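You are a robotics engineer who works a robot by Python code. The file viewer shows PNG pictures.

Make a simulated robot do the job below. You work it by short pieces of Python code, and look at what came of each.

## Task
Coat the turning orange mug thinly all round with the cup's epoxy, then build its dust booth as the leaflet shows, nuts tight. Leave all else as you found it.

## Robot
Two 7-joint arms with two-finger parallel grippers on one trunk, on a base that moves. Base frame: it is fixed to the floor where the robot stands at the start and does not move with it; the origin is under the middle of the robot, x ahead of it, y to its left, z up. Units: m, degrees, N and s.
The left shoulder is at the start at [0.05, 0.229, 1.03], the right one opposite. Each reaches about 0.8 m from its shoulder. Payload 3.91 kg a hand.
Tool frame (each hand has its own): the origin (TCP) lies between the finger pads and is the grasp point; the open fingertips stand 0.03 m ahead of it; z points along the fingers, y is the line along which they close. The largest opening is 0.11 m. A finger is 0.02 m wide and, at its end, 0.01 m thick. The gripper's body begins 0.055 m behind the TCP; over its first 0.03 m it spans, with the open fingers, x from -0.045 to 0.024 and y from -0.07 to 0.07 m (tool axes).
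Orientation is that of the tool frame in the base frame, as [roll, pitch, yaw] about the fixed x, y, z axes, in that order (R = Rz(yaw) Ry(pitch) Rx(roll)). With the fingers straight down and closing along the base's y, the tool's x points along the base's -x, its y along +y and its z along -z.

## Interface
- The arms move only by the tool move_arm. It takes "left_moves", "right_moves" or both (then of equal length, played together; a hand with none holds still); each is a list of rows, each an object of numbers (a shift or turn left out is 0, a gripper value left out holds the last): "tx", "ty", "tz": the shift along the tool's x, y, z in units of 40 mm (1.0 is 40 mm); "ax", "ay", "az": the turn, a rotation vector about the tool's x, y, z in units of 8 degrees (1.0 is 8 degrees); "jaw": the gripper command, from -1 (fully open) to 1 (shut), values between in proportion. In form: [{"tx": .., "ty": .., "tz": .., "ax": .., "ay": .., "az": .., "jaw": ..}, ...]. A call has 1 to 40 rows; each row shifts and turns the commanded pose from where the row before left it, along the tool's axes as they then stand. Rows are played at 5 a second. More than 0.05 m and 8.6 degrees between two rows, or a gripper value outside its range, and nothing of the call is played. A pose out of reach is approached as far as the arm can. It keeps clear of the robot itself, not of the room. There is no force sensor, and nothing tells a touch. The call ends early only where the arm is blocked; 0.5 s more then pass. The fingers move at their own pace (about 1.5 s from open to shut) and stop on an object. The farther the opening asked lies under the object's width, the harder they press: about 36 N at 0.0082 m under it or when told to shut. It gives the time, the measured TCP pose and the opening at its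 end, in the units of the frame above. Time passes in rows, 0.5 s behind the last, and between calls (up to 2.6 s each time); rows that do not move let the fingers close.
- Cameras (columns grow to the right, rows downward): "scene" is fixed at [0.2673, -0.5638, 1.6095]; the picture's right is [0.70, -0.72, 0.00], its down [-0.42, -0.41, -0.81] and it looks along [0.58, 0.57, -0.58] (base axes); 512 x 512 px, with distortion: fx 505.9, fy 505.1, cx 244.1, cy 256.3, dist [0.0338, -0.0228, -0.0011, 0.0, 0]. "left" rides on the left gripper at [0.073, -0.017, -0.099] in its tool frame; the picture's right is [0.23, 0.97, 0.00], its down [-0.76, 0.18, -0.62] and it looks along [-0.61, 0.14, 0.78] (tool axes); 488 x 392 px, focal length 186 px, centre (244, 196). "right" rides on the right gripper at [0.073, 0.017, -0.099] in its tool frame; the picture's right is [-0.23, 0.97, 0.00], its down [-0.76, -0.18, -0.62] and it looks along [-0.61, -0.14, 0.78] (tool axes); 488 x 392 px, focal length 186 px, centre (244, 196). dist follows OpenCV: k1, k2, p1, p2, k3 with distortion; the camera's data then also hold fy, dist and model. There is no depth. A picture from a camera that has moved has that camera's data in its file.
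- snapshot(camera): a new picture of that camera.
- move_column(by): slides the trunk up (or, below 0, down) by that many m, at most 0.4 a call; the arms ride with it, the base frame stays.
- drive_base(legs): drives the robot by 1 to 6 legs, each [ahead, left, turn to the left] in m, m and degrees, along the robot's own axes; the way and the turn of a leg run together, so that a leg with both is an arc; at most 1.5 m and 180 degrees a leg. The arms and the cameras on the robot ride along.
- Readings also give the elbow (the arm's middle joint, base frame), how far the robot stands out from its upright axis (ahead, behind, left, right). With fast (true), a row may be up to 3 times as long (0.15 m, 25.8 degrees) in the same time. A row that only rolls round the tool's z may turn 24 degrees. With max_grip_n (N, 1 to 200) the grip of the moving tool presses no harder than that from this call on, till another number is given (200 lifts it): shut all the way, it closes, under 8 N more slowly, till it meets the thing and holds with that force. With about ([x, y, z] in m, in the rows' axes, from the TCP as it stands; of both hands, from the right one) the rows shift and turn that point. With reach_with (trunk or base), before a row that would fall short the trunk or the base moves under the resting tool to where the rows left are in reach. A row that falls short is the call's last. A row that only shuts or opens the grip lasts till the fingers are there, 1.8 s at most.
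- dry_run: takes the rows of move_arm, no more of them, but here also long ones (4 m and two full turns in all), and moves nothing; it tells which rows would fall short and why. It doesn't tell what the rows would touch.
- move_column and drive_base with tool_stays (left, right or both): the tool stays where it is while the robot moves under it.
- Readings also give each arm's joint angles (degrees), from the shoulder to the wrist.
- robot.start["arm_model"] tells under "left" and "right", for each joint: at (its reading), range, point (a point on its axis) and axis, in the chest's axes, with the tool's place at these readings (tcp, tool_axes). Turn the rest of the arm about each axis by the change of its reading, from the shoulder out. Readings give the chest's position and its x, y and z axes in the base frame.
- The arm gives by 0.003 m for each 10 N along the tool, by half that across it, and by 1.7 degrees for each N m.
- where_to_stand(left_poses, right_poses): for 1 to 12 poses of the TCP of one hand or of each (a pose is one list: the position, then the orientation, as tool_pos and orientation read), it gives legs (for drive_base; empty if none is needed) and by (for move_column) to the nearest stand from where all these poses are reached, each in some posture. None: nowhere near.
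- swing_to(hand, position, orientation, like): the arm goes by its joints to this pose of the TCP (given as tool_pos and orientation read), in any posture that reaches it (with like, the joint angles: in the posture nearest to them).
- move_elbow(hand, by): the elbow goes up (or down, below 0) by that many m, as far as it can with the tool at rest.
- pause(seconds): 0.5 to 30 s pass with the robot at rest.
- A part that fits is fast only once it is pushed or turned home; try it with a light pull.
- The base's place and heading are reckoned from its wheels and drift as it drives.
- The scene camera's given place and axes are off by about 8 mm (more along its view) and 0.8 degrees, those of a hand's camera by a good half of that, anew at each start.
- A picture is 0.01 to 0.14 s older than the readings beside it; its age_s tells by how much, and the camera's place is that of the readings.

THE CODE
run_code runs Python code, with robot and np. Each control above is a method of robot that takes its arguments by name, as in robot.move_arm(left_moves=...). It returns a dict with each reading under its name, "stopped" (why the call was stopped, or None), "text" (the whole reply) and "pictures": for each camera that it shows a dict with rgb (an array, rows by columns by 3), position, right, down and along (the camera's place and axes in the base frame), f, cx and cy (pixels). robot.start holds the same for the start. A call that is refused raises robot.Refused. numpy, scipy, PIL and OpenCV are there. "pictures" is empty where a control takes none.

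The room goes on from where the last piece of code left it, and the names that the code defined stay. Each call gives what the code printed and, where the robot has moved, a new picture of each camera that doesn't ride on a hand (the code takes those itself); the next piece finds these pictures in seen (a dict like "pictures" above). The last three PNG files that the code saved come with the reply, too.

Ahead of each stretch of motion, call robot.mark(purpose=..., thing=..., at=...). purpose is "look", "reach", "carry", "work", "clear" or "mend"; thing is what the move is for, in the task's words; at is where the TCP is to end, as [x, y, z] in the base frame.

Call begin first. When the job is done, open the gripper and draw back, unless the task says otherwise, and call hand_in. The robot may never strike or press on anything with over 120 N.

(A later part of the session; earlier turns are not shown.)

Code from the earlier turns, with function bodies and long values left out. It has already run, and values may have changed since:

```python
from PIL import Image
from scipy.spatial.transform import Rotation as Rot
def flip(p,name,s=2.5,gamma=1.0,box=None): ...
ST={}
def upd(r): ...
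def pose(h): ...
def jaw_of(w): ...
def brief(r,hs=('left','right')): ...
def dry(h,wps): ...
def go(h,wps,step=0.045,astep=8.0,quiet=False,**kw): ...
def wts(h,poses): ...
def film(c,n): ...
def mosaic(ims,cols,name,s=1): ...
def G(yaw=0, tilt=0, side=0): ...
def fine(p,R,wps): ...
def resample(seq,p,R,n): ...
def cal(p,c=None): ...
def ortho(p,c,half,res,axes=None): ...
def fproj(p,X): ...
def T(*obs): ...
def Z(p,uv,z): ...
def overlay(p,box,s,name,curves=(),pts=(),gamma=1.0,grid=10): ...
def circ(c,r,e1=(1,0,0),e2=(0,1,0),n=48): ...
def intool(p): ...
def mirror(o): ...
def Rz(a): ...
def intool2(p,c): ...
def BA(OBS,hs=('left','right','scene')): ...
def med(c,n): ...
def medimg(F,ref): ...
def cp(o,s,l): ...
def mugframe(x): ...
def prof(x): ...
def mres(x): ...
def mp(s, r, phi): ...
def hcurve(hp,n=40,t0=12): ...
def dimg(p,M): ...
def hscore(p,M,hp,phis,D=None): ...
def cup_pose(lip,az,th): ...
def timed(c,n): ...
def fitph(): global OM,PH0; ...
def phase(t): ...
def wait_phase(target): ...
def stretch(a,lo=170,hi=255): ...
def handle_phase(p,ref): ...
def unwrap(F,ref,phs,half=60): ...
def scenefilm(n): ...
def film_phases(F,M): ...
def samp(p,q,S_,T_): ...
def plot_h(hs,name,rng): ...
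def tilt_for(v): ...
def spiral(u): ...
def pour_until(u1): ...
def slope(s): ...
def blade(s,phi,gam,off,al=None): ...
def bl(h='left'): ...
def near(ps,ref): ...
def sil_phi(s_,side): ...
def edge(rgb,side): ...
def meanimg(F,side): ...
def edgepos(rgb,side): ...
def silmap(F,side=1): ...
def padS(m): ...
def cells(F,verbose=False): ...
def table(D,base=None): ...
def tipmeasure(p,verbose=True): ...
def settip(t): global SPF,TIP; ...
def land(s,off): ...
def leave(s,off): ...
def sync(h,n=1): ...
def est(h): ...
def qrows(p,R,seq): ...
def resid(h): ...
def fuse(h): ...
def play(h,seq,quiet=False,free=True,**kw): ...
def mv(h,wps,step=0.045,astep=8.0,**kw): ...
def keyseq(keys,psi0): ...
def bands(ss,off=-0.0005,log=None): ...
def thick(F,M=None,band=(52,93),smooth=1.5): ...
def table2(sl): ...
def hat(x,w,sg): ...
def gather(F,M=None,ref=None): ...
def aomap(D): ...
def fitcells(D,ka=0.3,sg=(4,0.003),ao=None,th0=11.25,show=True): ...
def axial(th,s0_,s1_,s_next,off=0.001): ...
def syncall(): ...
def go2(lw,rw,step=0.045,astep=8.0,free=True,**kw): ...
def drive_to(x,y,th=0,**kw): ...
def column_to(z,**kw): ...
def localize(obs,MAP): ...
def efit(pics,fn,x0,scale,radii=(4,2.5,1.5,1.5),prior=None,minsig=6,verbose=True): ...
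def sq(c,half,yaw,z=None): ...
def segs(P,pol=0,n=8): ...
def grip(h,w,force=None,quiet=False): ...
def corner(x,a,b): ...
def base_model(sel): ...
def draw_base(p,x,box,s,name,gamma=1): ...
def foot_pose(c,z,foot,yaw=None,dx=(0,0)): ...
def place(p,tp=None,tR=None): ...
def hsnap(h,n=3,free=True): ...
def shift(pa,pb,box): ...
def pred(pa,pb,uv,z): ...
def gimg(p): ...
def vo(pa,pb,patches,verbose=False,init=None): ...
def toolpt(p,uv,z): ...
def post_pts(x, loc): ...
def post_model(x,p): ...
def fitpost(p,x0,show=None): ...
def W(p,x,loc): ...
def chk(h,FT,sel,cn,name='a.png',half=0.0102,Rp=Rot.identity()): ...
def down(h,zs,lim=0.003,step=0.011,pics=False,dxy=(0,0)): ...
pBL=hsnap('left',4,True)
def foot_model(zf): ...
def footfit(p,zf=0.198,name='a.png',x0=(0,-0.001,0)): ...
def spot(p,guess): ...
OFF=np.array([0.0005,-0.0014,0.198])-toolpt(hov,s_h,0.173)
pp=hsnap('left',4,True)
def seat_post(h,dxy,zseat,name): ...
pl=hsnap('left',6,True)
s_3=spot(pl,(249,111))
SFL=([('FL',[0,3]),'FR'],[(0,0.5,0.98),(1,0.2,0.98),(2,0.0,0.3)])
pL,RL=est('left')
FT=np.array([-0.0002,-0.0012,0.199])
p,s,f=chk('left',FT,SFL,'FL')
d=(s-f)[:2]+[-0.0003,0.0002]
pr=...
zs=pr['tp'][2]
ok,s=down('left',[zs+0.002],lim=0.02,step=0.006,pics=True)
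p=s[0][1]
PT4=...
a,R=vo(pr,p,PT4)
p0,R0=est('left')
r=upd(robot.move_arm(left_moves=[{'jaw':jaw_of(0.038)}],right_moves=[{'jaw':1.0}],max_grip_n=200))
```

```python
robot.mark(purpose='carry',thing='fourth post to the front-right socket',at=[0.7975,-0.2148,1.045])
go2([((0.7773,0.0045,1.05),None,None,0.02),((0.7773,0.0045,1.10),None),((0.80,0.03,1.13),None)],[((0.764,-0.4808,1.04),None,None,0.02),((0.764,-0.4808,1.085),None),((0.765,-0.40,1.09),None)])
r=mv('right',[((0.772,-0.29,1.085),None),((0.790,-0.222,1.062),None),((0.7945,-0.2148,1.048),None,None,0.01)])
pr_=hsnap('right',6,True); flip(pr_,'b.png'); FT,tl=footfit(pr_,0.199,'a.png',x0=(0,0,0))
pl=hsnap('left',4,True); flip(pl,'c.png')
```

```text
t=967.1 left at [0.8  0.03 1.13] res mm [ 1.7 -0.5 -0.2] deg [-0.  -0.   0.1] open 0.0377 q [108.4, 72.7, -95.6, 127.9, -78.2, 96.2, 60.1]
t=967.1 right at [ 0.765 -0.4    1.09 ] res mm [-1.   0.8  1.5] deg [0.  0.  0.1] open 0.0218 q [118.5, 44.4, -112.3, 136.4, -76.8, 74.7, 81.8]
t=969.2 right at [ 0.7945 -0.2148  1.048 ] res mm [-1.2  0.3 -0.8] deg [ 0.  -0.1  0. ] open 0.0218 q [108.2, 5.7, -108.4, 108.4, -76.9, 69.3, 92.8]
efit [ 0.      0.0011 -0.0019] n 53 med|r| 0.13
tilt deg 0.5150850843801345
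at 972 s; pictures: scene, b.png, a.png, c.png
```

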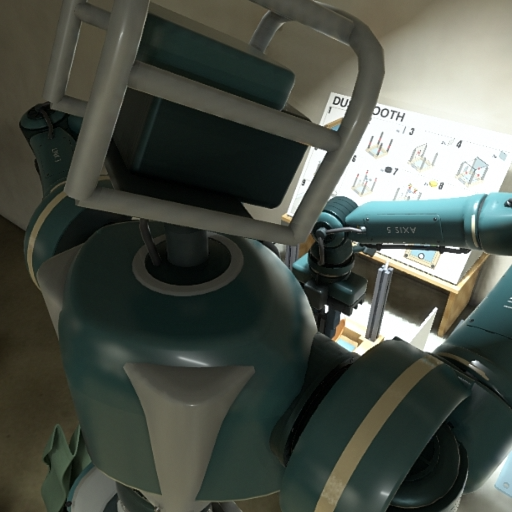

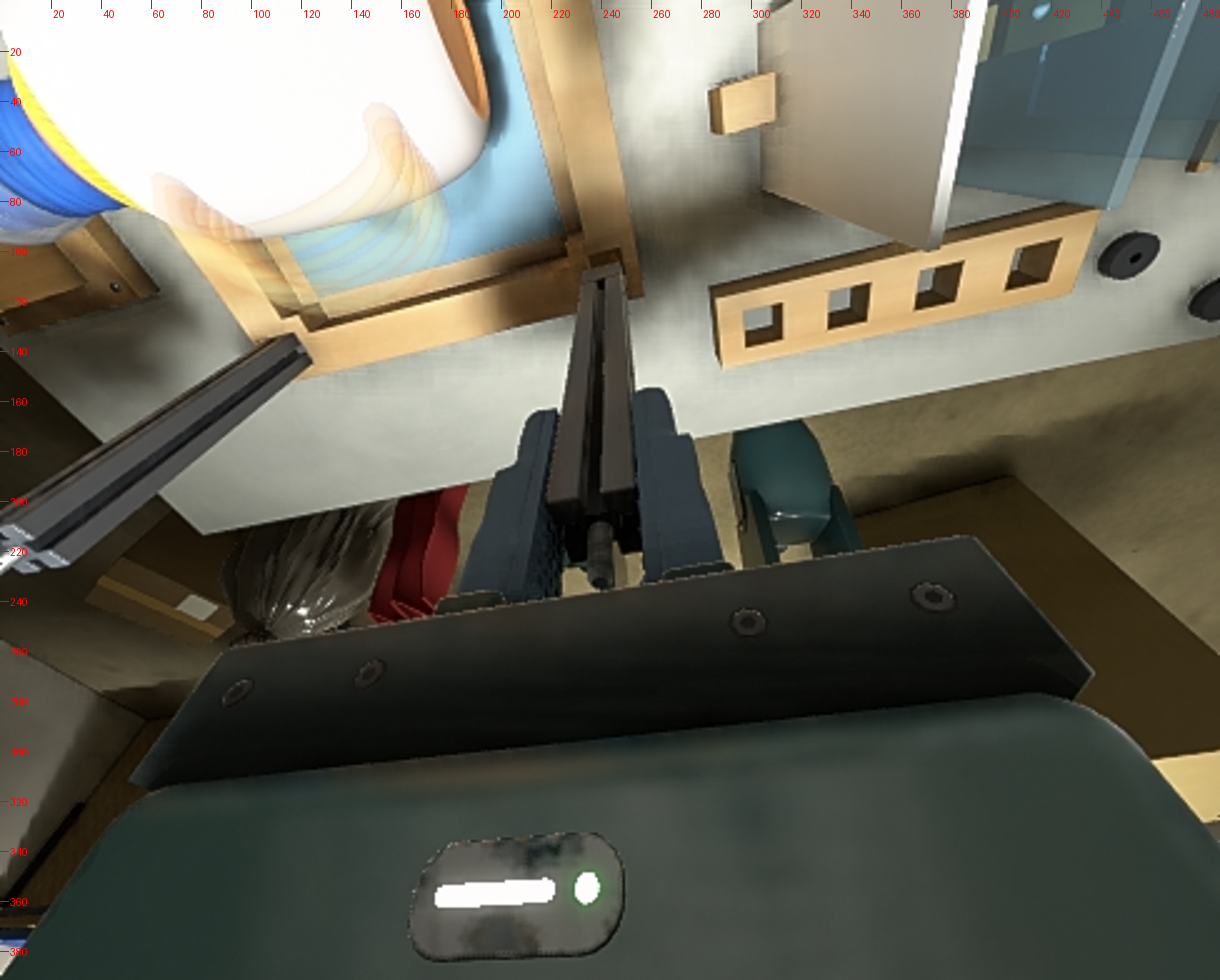

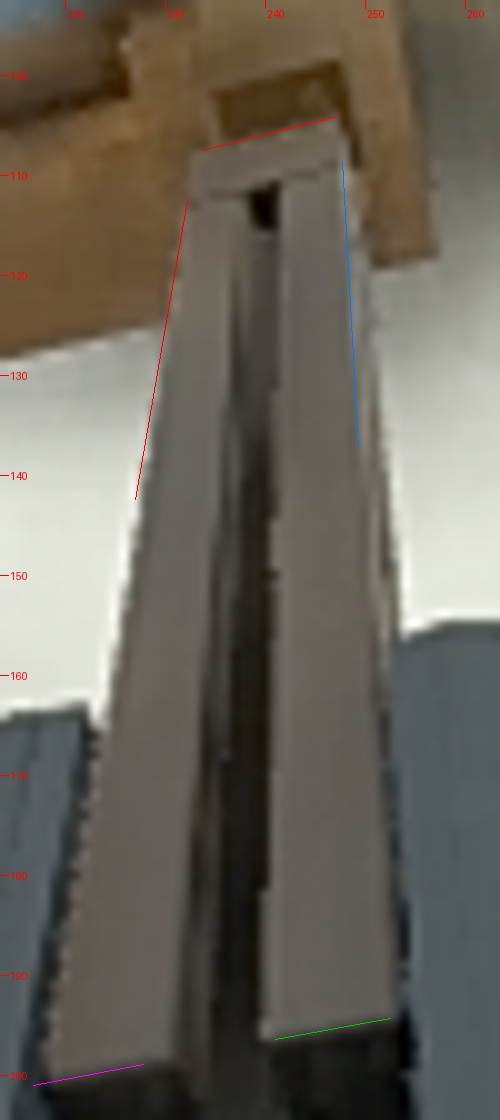

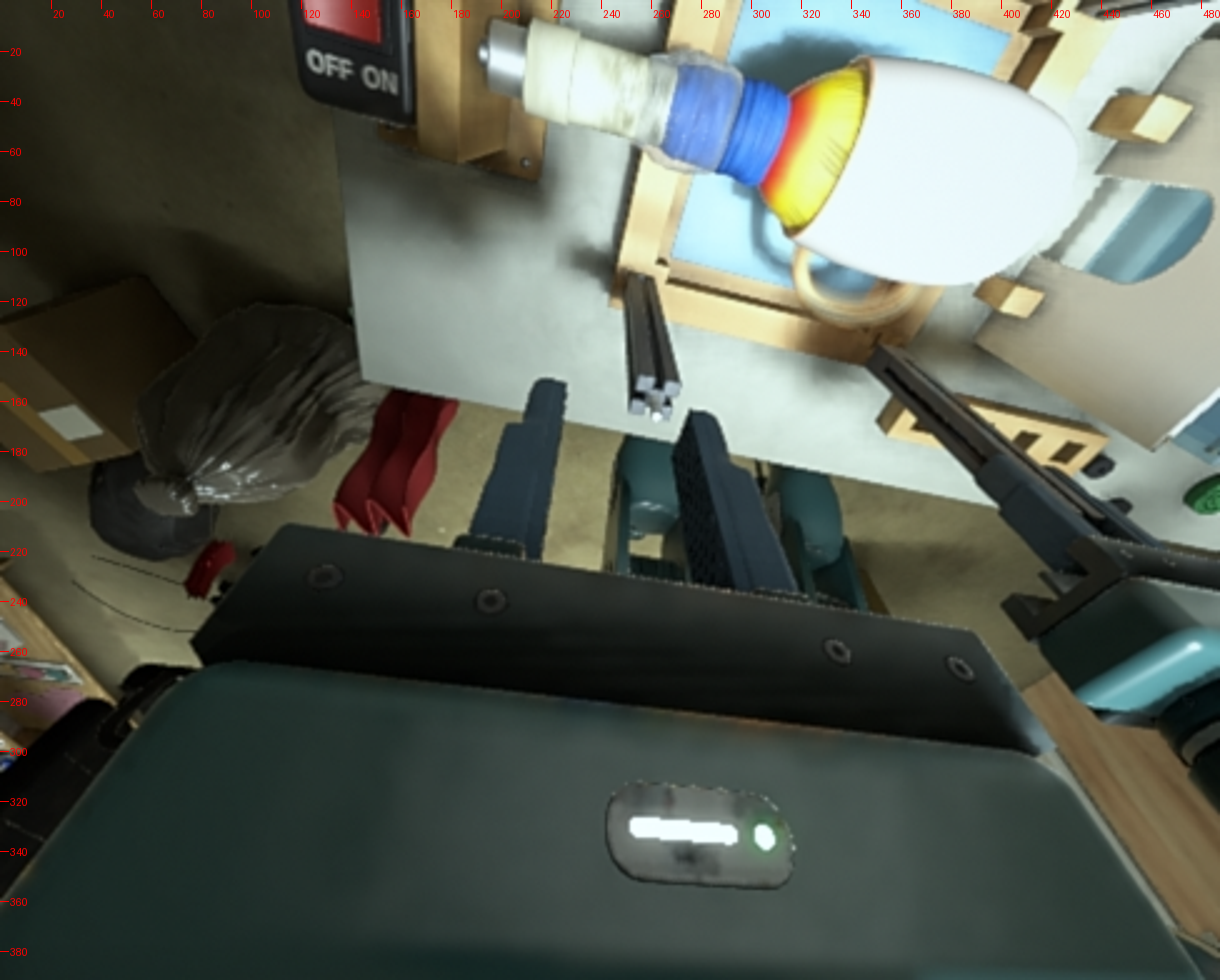

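```python
SFR=([('FR',[2,3])],[(2,0.0,0.45),(1,0.15,0.85),(0,0.85,1.0)])
p,s,f=chk('right',FT,SFR,'FR')
```

```text
efit [ 0.8985 -0.0969  5.2337  0.84    0.0111  0.1299] n 45 med|r| 0.09
socket [ 0.799  -0.2165  0.84  ] foot [ 0.7941 -0.216   0.8488] off mm [-4.8  0.5  8.8]
at 976 s; pictures: a.png
```

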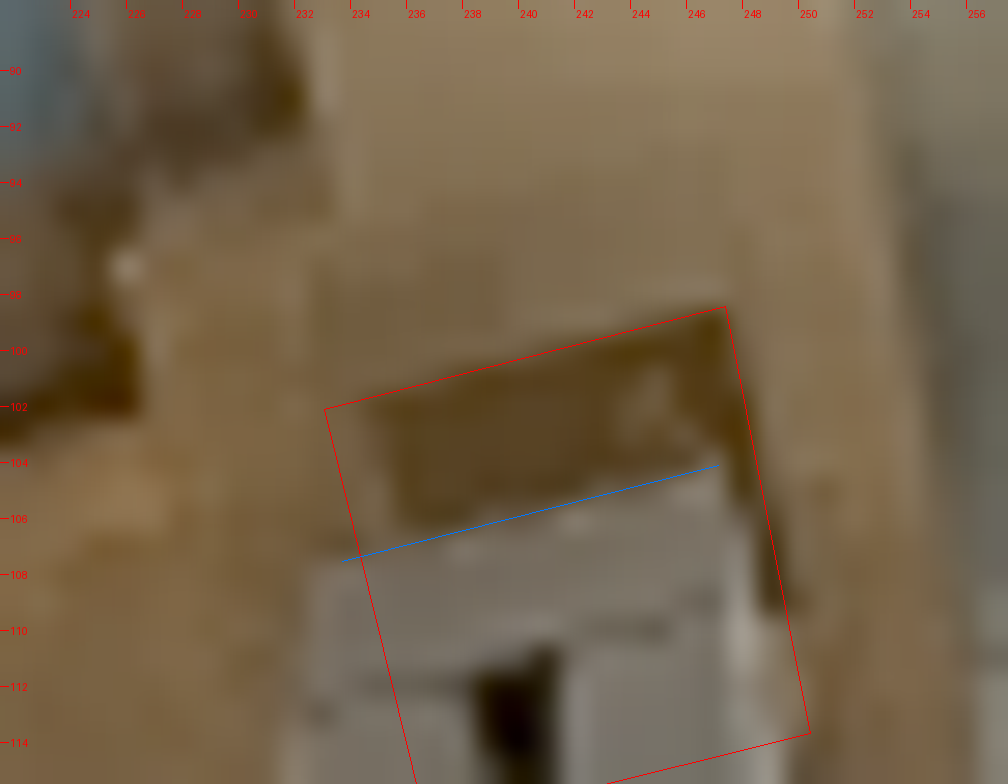

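```python
FT=np.array([0.0,0.0005,0.199])
pR,RR=est('right')
r=mv('right',[(pR+[0.0046,-0.0011,-0.0045],None)],step=0.003)
p,s,f=chk('right',FT,SFR,'FR')
d=(s-f)[:2]+[-0.0001,0.0]; print(d)
if np.linalg.norm(d)<0.002:
    pr=seat_post('right',d,1.011,'front-right')
```

```text
t=979.8 right at [ 0.7989 -0.2158  1.0434] res mm [ 0.7  0.6 -0.2] deg [0. 0. 0.] open 0.0218 q [107.6, 6.0, -108.9, 107.7, -77.3, 69.1, 91.9]
efit [ 0.898  -0.097   4.9296  0.84    0.0111  0.1299] n 44 med|r| 0.17
socket [ 0.7978 -0.216   0.84  ] foot [ 0.7988 -0.2163  0.8443] off mm [ 1.  -0.3  4.3]
[-0.0011  0.0003]
t=982.8 right at [ 0.798  -0.2154  1.0335] res mm [-0.6 -0.3  1.2] deg [ 0.  -0.1 -0.1] open 0.0218 q [106.9, 5.7, -109.8, 108.0, -78.7, 68.1, 92.6]
t=983.7 right at [ 0.798  -0.2155  1.013 ] res mm [ 1.2  0.4 -0. ] deg [-0.1 -0.1 -0.1] open 0.0218 q [104.9, 4.7, -111.9, 107.4, -81.2, 66.4, 93.4]
t=984.5 right at [ 0.798  -0.2155  1.002 ] res mm [1.4 0.8 8.8] deg [-0.2 -0.  -0.1] open 0.0218 q [104.3, 4.4, -112.1, 106.7, -81.3, 66.5, 93.1]
at 985 s; pictures: scene, a.png
```

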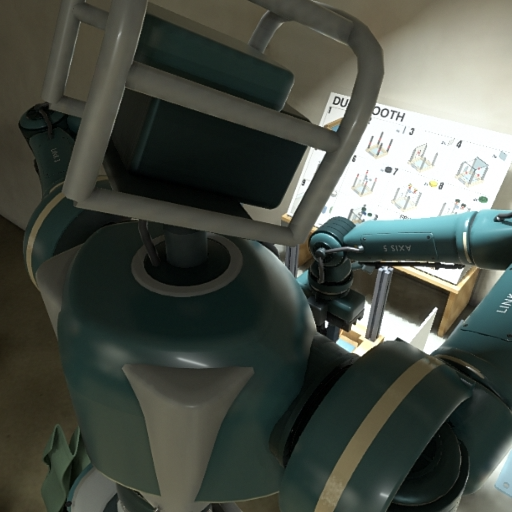

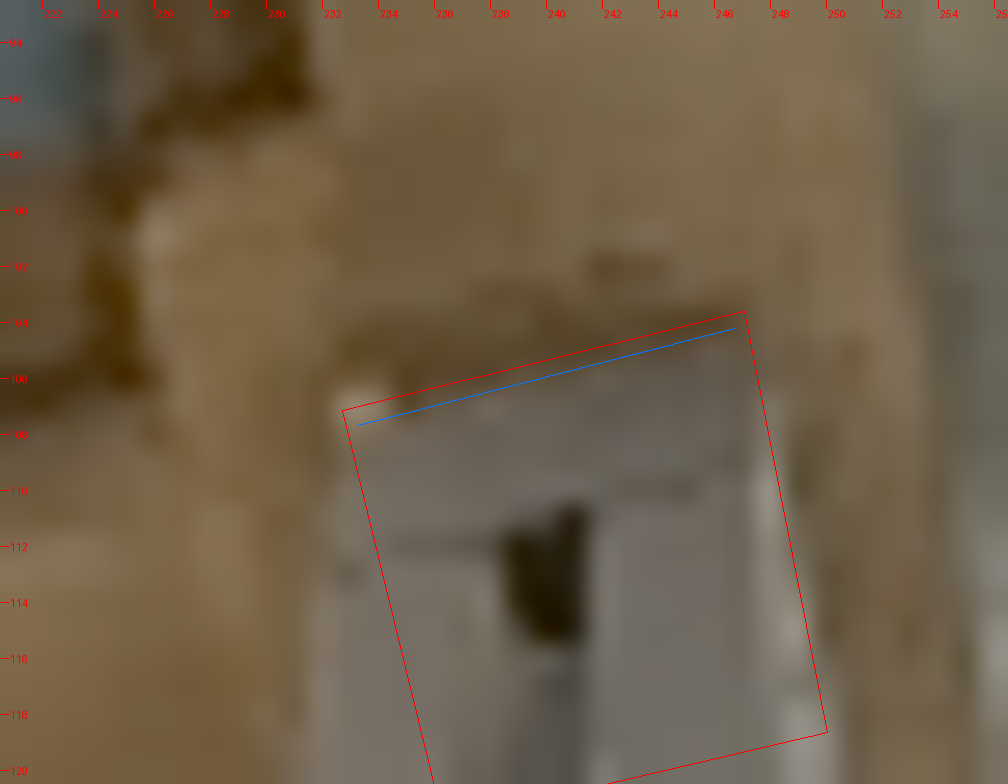

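```python
robot.mark(purpose='clear',thing='front-right post',at=[0.798,-0.2155,1.10])
p0,R0=est('right')
r=mv('right',[((p0[0],p0[1],1.009),None)],free=False,step=0.007,quiet=True)
grip('right',0.038)
r=mv('right',[((p0[0],p0[1],1.095),None),((0.83,-0.30,1.13),None,jaw_of(0.026))])
pr1=hsnap('right',4,True)
robot.mark(purpose='reach',thing='white slotted wall',at=[0.927,-0.3155,1.07])
go2([((0.86,-0.03,1.14),None,jaw_of(0.026)),((0.92,-0.27,1.115),None),((0.927,-0.3155,1.07),None)],[((0.88,-0.48,1.14),None),((0.93,-0.60,1.13),None)])
pw=hsnap('left',4,True); pr2=hsnap('right',4,True)
flip(pr1,'c.png');flip(pw,'a.png'); flip(pr2,'b.png')
```

```text
t=986.5 right grip open 0.0377 res mm [ 0.6  1.7 -0.6] deg [-0.2 -0.  -0.1]
t=988.1 right at [ 0.83 -0.3   1.13] res mm [ 0.4 -0.7 -0.7] deg [ 0.1 -0.2  0. ] open 0.0256 q [115.5, 24.3, -103.5, 112.9, -69.4, 79.1, 79.4]
t=991.4 left at [ 0.927  -0.3155  1.07  ] res mm [-0.4 -0.5  0.7] deg [0.1 0.1 0.1] open 0.0258 q [98.4, 1.5, -99.0, 76.3, -79.5, 83.7, 78.0]
t=991.4 right at [ 0.93 -0.6   1.13] res mm [-0.9 -0.2 -0. ] deg [-0. -0.  0.] open 0.0256 q [116.4, 62.3, -111.6, 97.5, -77.9, 90.5, 28.4]
at 993 s; pictures: scene, c.png, a.png, b.png
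```

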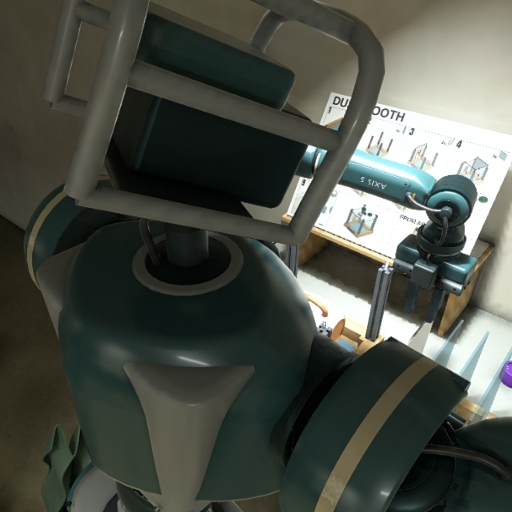

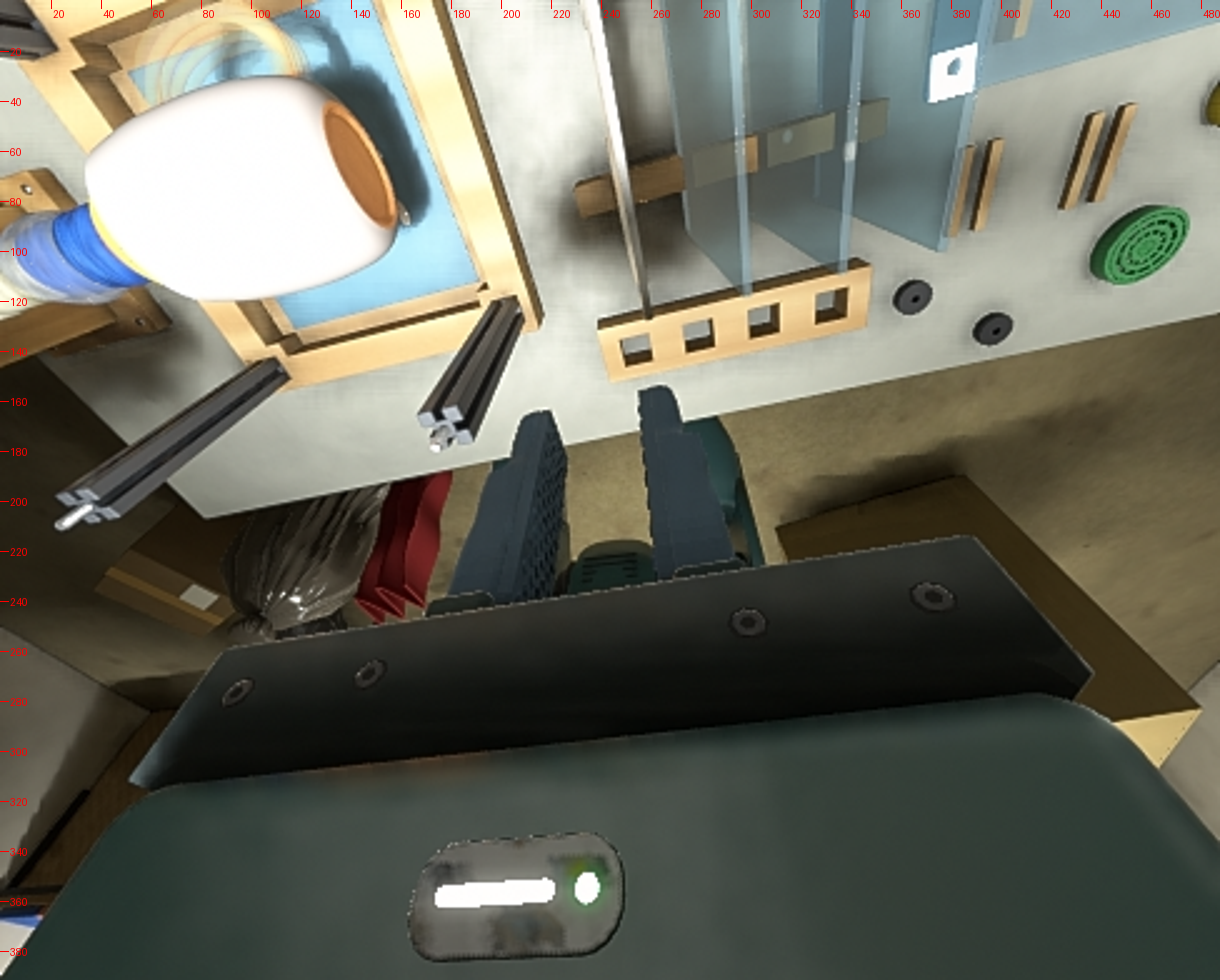

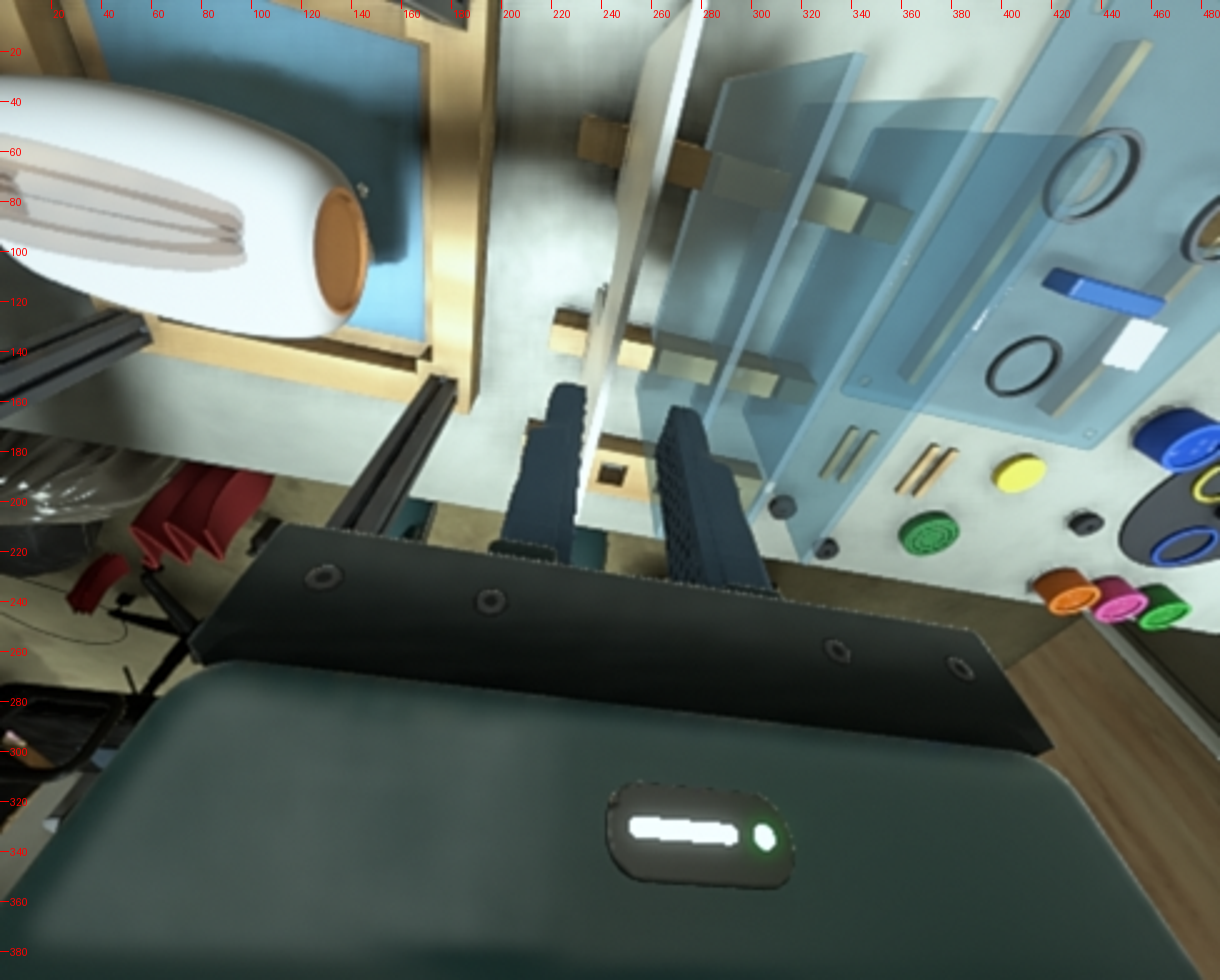

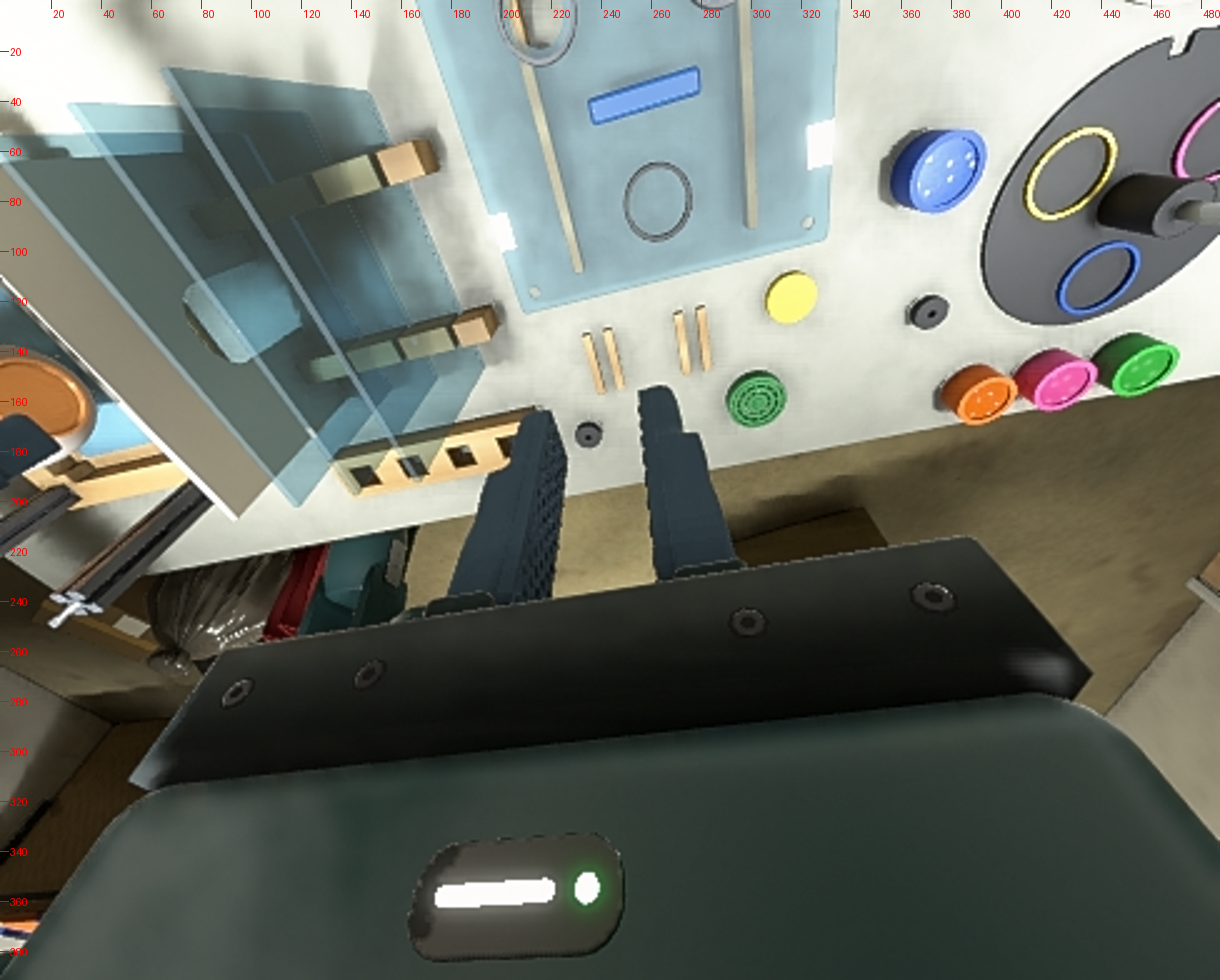

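```python
print(T((pp,(355,170.5)),(pBL,(478,184))))
print(T((pp,(307,237.5)),(pr_,(373,99)),(pr2,(93.5,206.5)),(pr1,(258,126.5))))
print(T((pp,(305,114)),(pBL,(395,134)),(pw,(259,18))))
def pane_P(x,a,s,hh):
    # x: cx,cy,yaw,lean,halfw,H,th,z0 ; a:-1..1 along, s:+1 left face, hh 0..1
    R=Rz(x[2])*Rot.from_euler('x',x[3],degrees=True)
    return np.array([x[0],x[1],x[7]])+R.apply([a*x[4],s*x[6]/2,hh*x[5]])
def pane_curves(x):
    return [np.array([pane_P(x,a,s,hh) for a,hh in((-1,0),(-1,1),(1,1),(1,0),(-1,0))]) for s in(1,-1)]
xw=np.array([0.927,-0.3155,5.0,0,0.104,0.185,0.004,0.80])
def show(ps,curves,boxes,s=4,name='ab.png',cols=3,gamma=0.9):
    ims=[]
    for p,b in zip(ps,boxes):
        overlay(p,b,s,'t.png',curves,gamma=gamma,grid=20); ims.append(np.array(Image.open('t.png')))
    H=max(i.shape[0] for i in ims); W_=max(i.shape[1] for i in ims)
    ims=[np.pad(i,((0,H-i.shape[0]),(0,W_-i.shape[1]),(0,0))) for i in ims]; mosaic(ims,cols,name)
show([pp,pr_,pBL,pw,pr1,pr2],pane_curves(xw),[(270,100,390,250),(290,0,410,150),(350,120,488,270),(200,0,320,215),(200,0,320,150),(0,70,130,215)])
```

```text
(array([ 1.0292, -0.3042,  0.9842]), [array([-0.1,  0.6]), array([ 0.2, -0.5])])
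(array([ 0.8365, -0.3324,  0.9677]), [array([-17.7,  24.2]), array([  2.3, -21.3]), array([  6.5, -10.9]), array([  6.6, -14.4])])
(array([ 1.0326, -0.2967,  0.8075]), [array([0.6, 0.1]), array([ 0.7, -0.8]), array([-1.2,  1.6])])
at 993 s; pictures: t.png, ab.png
```

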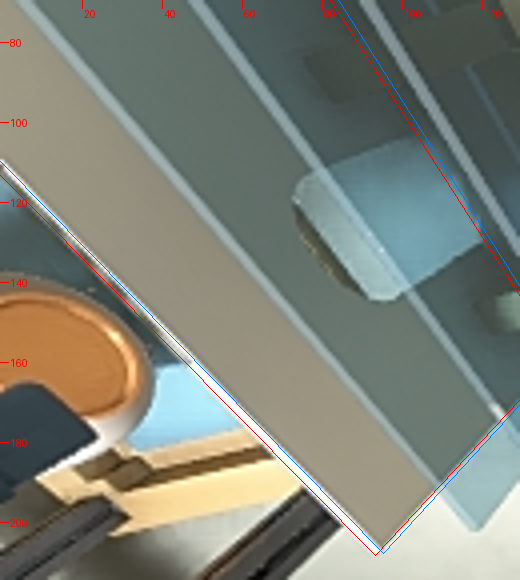

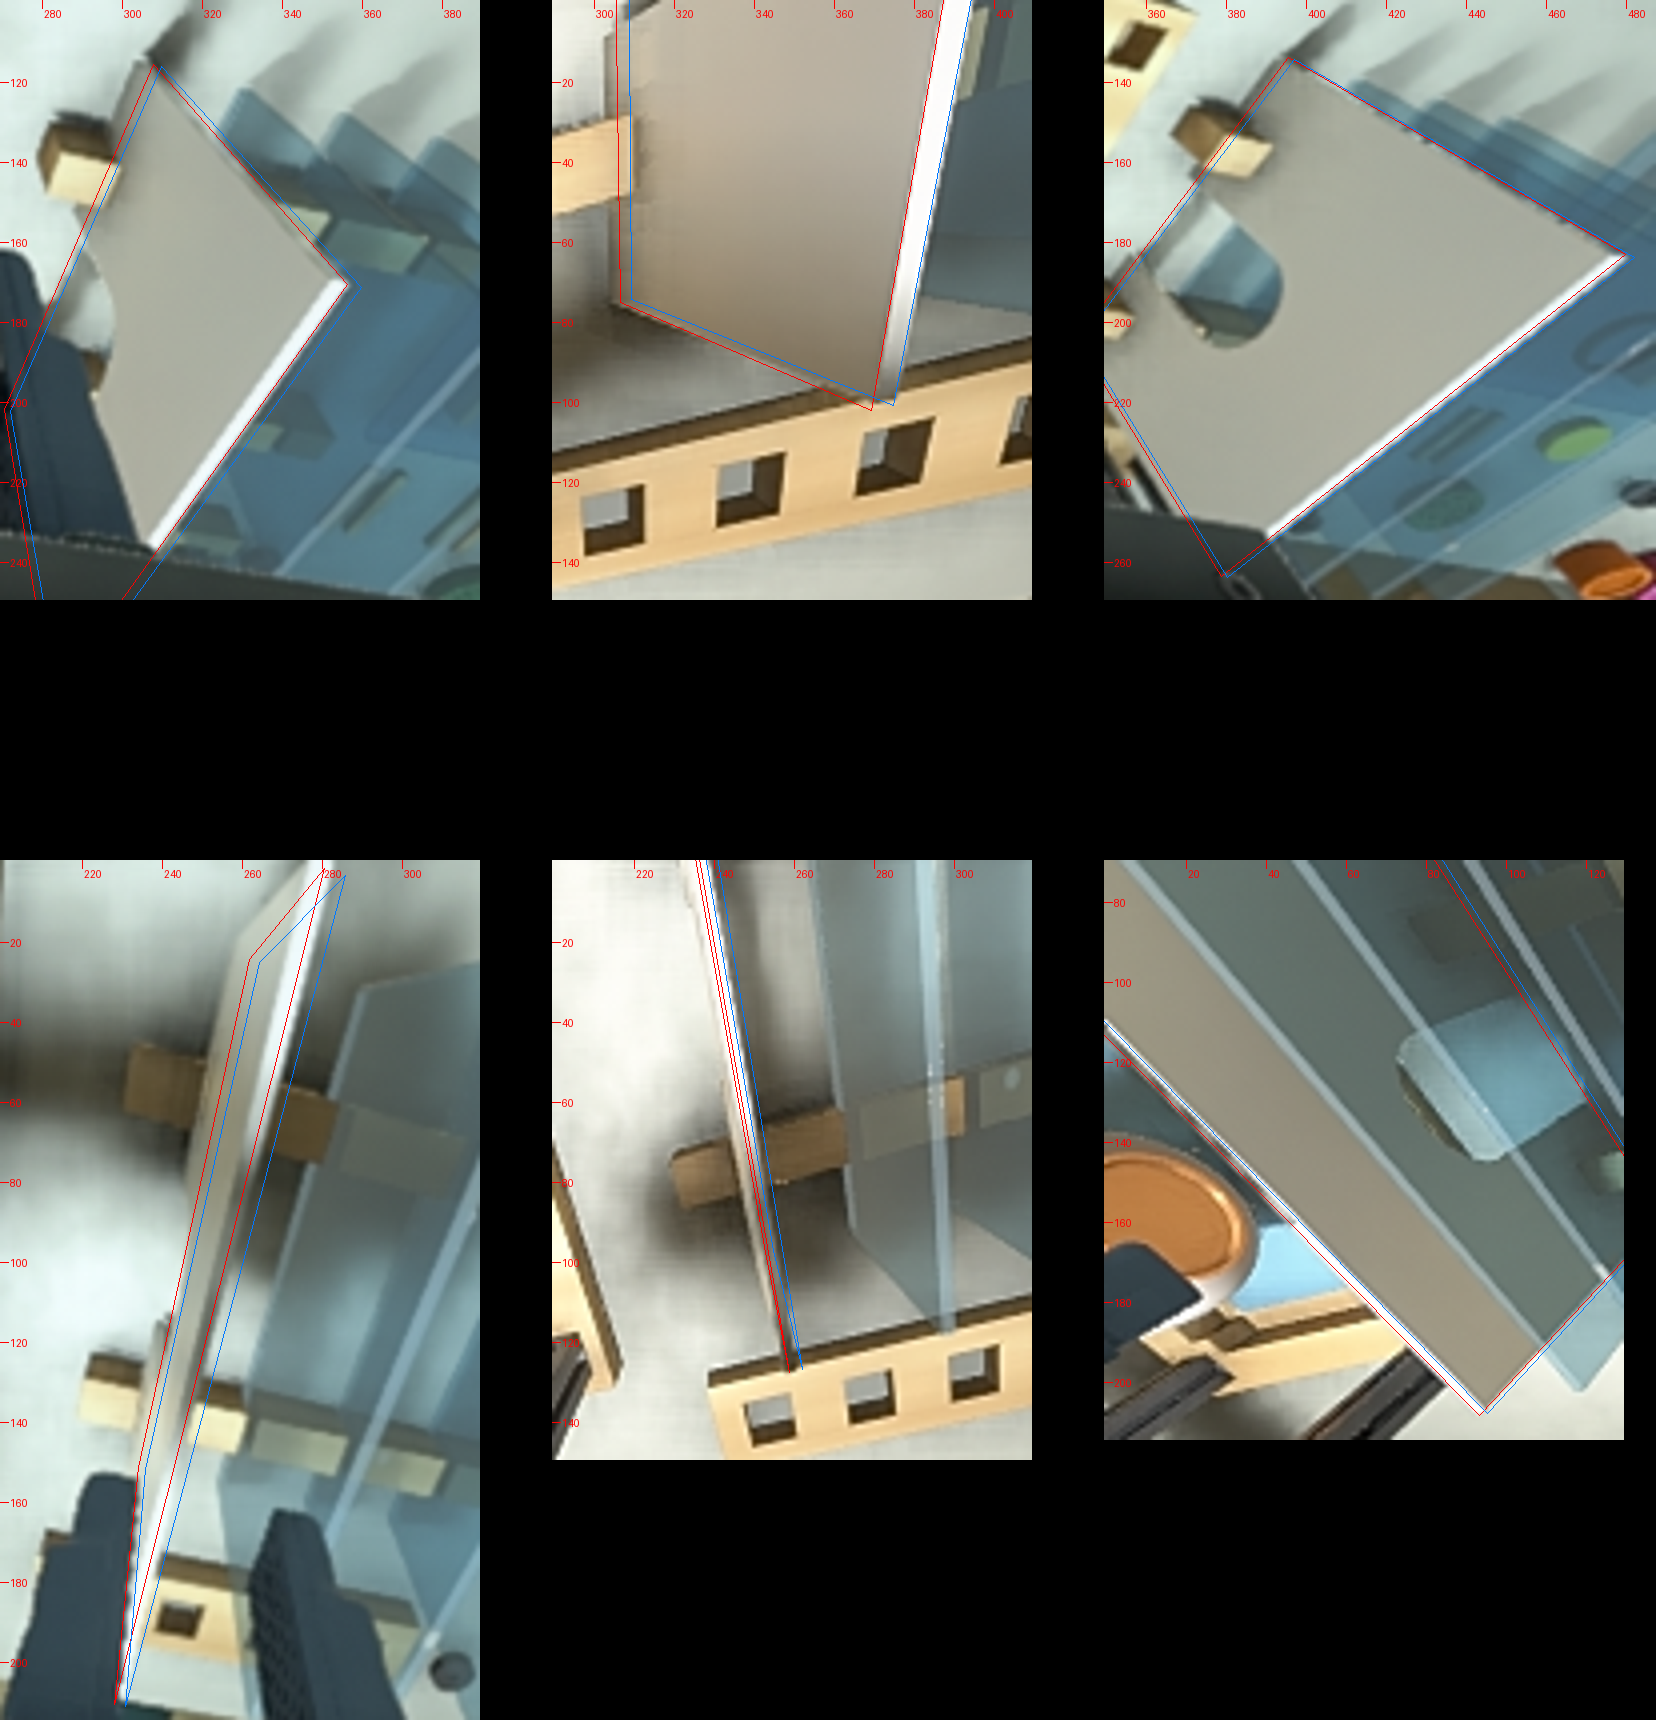

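```python
def pane_model(sel):
    def fn(x,p):
        return [(pane_P(x,*A),pane_P(x,*B),0,n) for A,B,n in sel[id(p)]]
    return fn
top=lambda s,a0,a1,n=14:((a0,s,1),(a1,s,1),n); bot=lambda s,a0,a1,n=6:((a0,s,0),(a1,s,0),n); ver=lambda a,s,h0,h1,n=12:((a,s,h0),(a,s,h1),n)
SW={id(pp):[top(1,-0.3,1),top(-1,-0.3,1),ver(1,-1,0.4,1),bot(1,0.65,1)],id(pBL):[top(1,-0.5,1),top(-1,-0.5,1),ver(1,-1,0.3,1),bot(1,0.65,1)],
    id(pw):[top(1,0.2,1),top(-1,-0.6,0.9),ver(1,1,0,0.6,6),bot(1,0.6,1)],
    id(pr_):[top(1,-0.9,-0.3),top(-1,-0.9,-0.3),ver(-1,1,0,0.9),bot(1,-1,-0.7)],id(pr2):[top(1,-1,-0.2),top(-1,-1,-0.2),ver(-1,-1,0.75,1,8)]}
x0=np.array([0.928,-0.312,5.5,0,0.104,0.185,0.004,0.80])
xw=efit([pp,pBL,pw,pr_,pr2],pane_model(SW),x0,[1e-3,1e-3,0.2,0.2,1e-3,1e-3,1e-3,1e-3],radii=(3,2,1.5,1.2),prior=[.02,.02,.02,.02,.02,.02,1,1])
xwl=efit([pp,pBL,pw],pane_model(SW),xw,[1e-3,1e-3,0.2,0.2,1e-3,1e-3,1e-3,1e-3],radii=(2,1.5,1.2),prior=[.02,.02,.02,.02,5,.02,1,1])
print(pane_P(xwl,0,0,1),pane_P(xwl,1,0,1),pane_P(xwl,-1,0,1))
show([pp,pr_,pBL,pw,pr1,pr2],pane_curves(xwl),[(270,100,390,250),(290,0,410,150),(350,120,488,270),(200,0,320,215),(200,0,320,150),(0,70,130,215)])
```

```text
efit [ 0.9276 -0.3081  5.7775  1.2834  0.1041  0.1868  0.001   0.7998] n 214 med|r| 0.41
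efit [ 0.9268 -0.306   4.9786  1.438   0.1041  0.1883  0.0002  0.8   ] n 138 med|r| 0.27
[ 0.9273 -0.3107  0.9882] [ 1.0309 -0.3017  0.9882] [ 0.8236 -0.3197  0.9882]
at 993 s; pictures: t.png, ab.png
```

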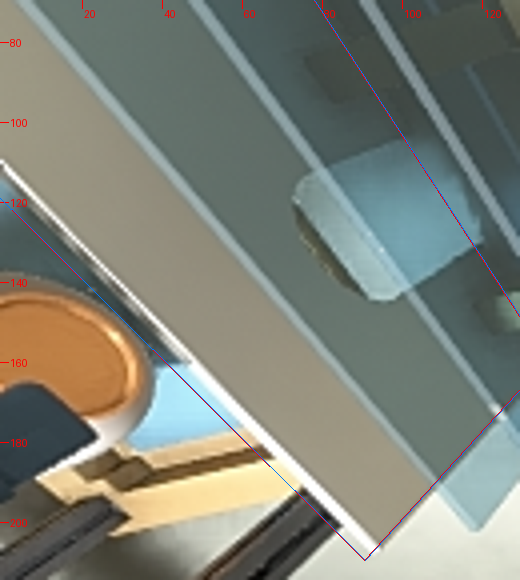

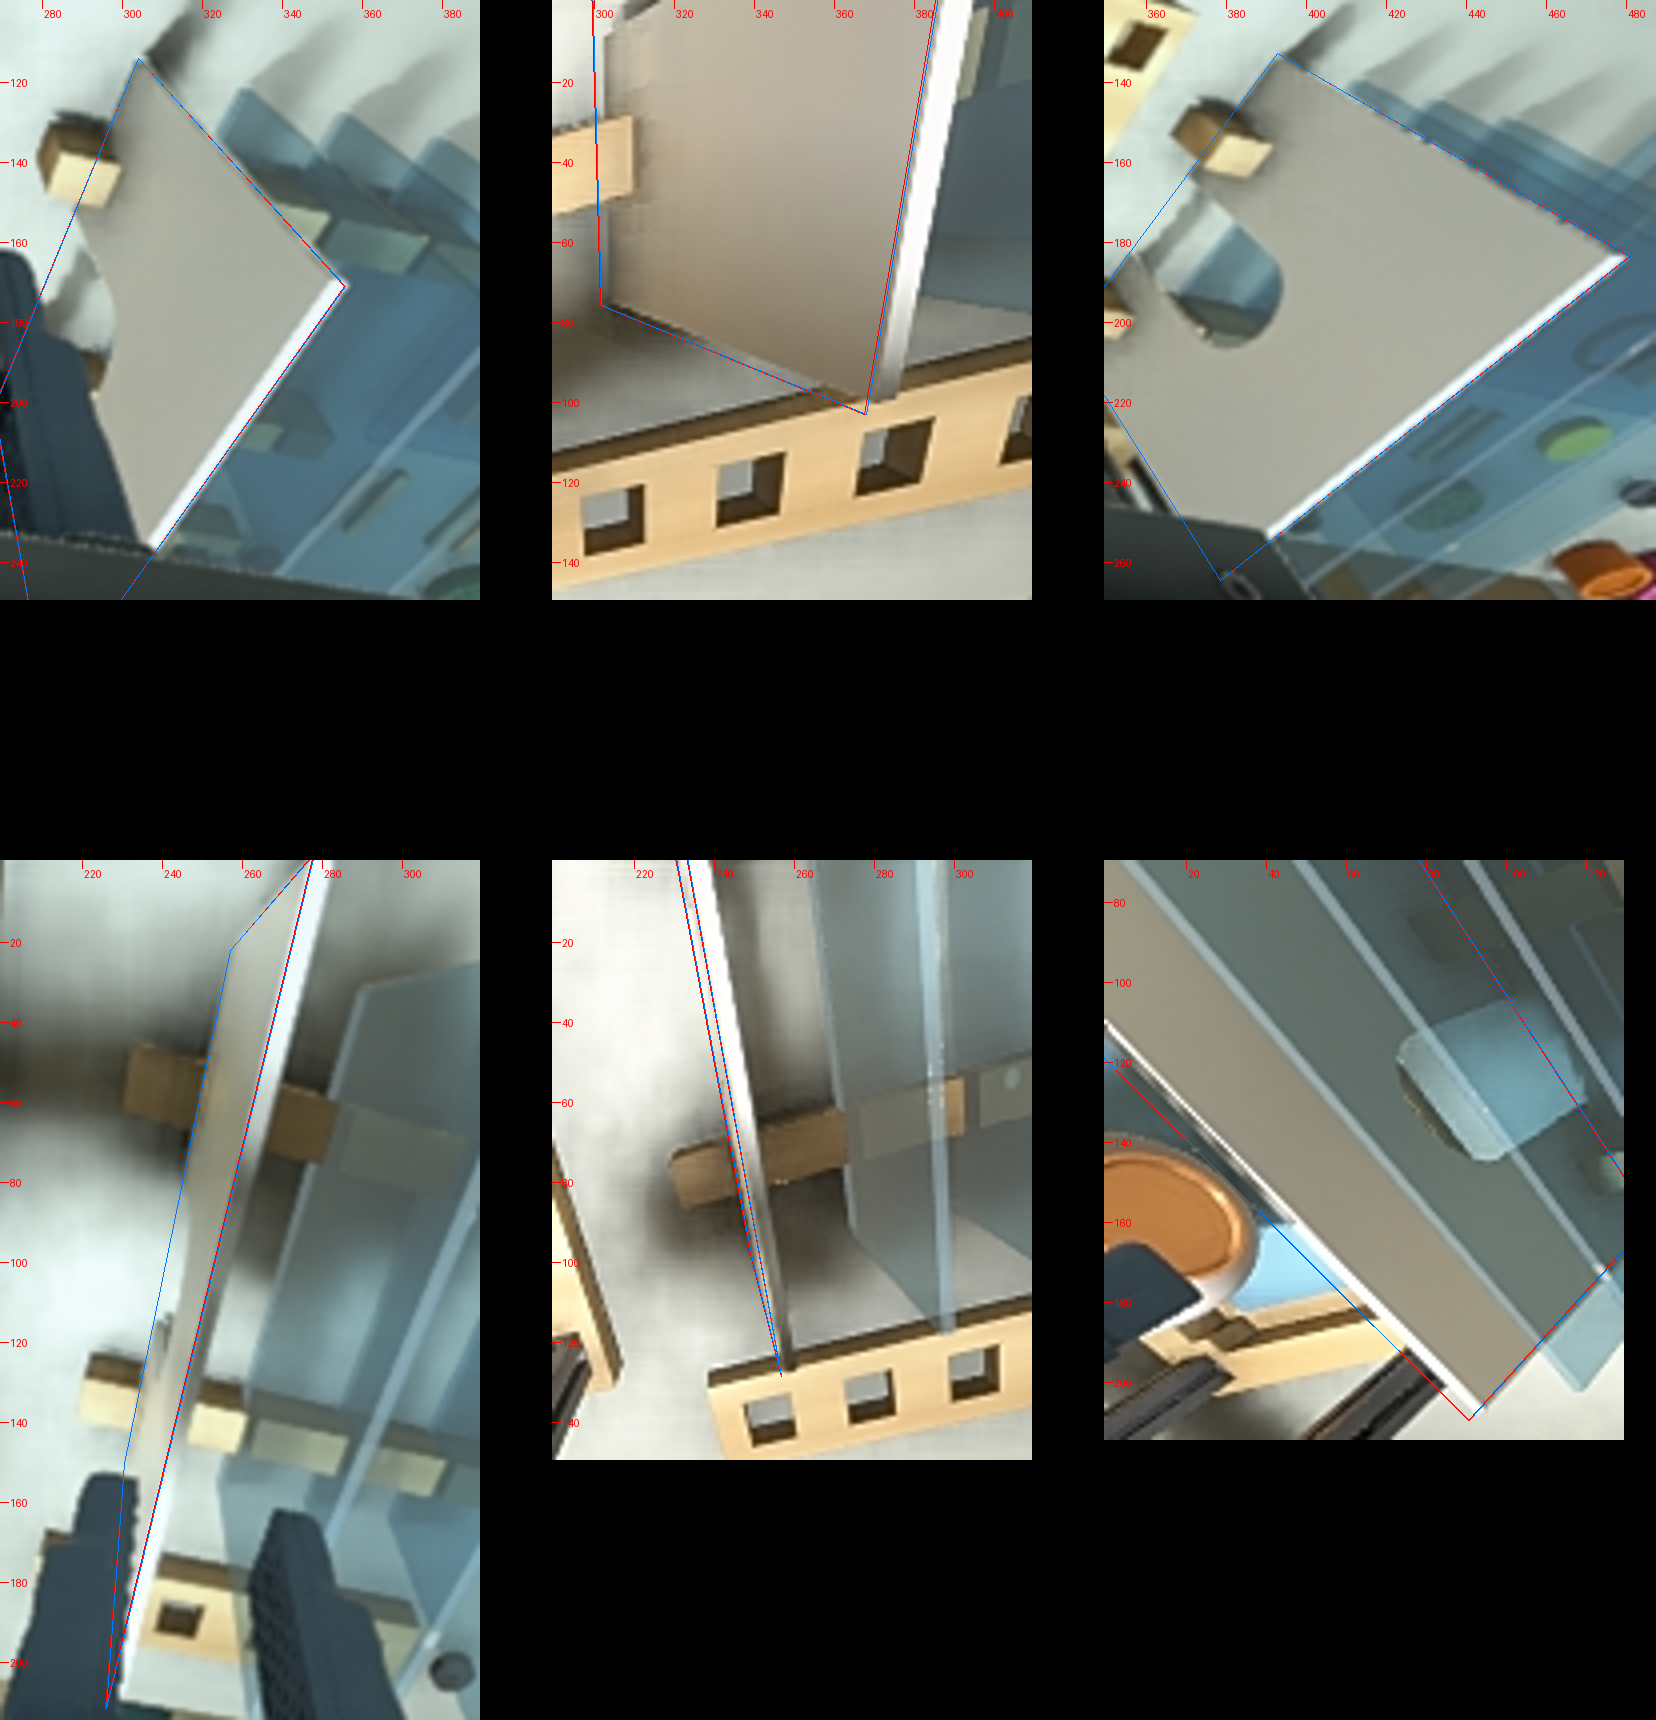

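```python
def toward(p,A,B,C):
    # polarity for 'brighter on the side where C lies'
    q=cal(p); a,b,c=fproj(q,np.array([A,B,C])); t=b-a; n=np.array([t[1],-t[0]]); return 1 if (c-a)@n>0 else -1
def pane_model(sel,Pf=None):
    def fn(x,p):
        P=(lambda *a: pane_P(x,*a)) if Pf is None else (lambda *a: Pf(x,p,*a)); out=[]
        for A,B,n in sel[id(p)]:
            pol=toward(p,P(*A),P(*B),P(A[0],-A[1],1)) if A[2]==1 and B[2]==1 else 0
            out.append((P(*A),P(*B),pol,n))
        return out
    return fn
x0=np.array([0.928,-0.310,5.3,0.8,0.104,0.186,0.004,0.80])
xwl=efit([pp,pBL,pw],pane_model(SW),x0,[1e-3,1e-3,0.2,0.2,1e-3,1e-3,1e-3,1e-3],radii=(3,2,1.5,1.2),prior=[.02,.02,.02,.02,5,.02,5,1])
xwr=efit([pr_,pr2],pane_model(SW),x0,[1e-3,1e-3,0.2,0.2,1e-3,1e-3,1e-3,1e-3],radii=(3,2,1.5,1.2),prior=[.02,.02,.02,.02,5,.02,5,1])
for x in(xwl,xwr): print(pane_P(x,0,0,1),pane_P(x,1,0,1),pane_P(x,-1,0,1))
show([pp,pBL,pw],pane_curves(xwl),[(270,100,390,250),(350,120,488,270),(200,0,320,215)])
```

```text
efit [ 0.9261 -0.3082  4.9737  1.4819  0.104   0.1837  0.0045  0.8   ] n 126 med|r| 0.21
efit [ 0.9282 -0.3107  5.095   1.4141  0.104   0.1854  0.0045  0.8002] n 83 med|r| 0.24
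[ 0.9265 -0.3129  0.9837] [ 1.0301 -0.3039  0.9837] [ 0.8229 -0.3219  0.9837]
[ 0.9286 -0.3153  0.9855] [ 1.0322 -0.306   0.9855] [ 0.825  -0.3245  0.9855]
at 993 s; pictures: t.png, ab.png
```

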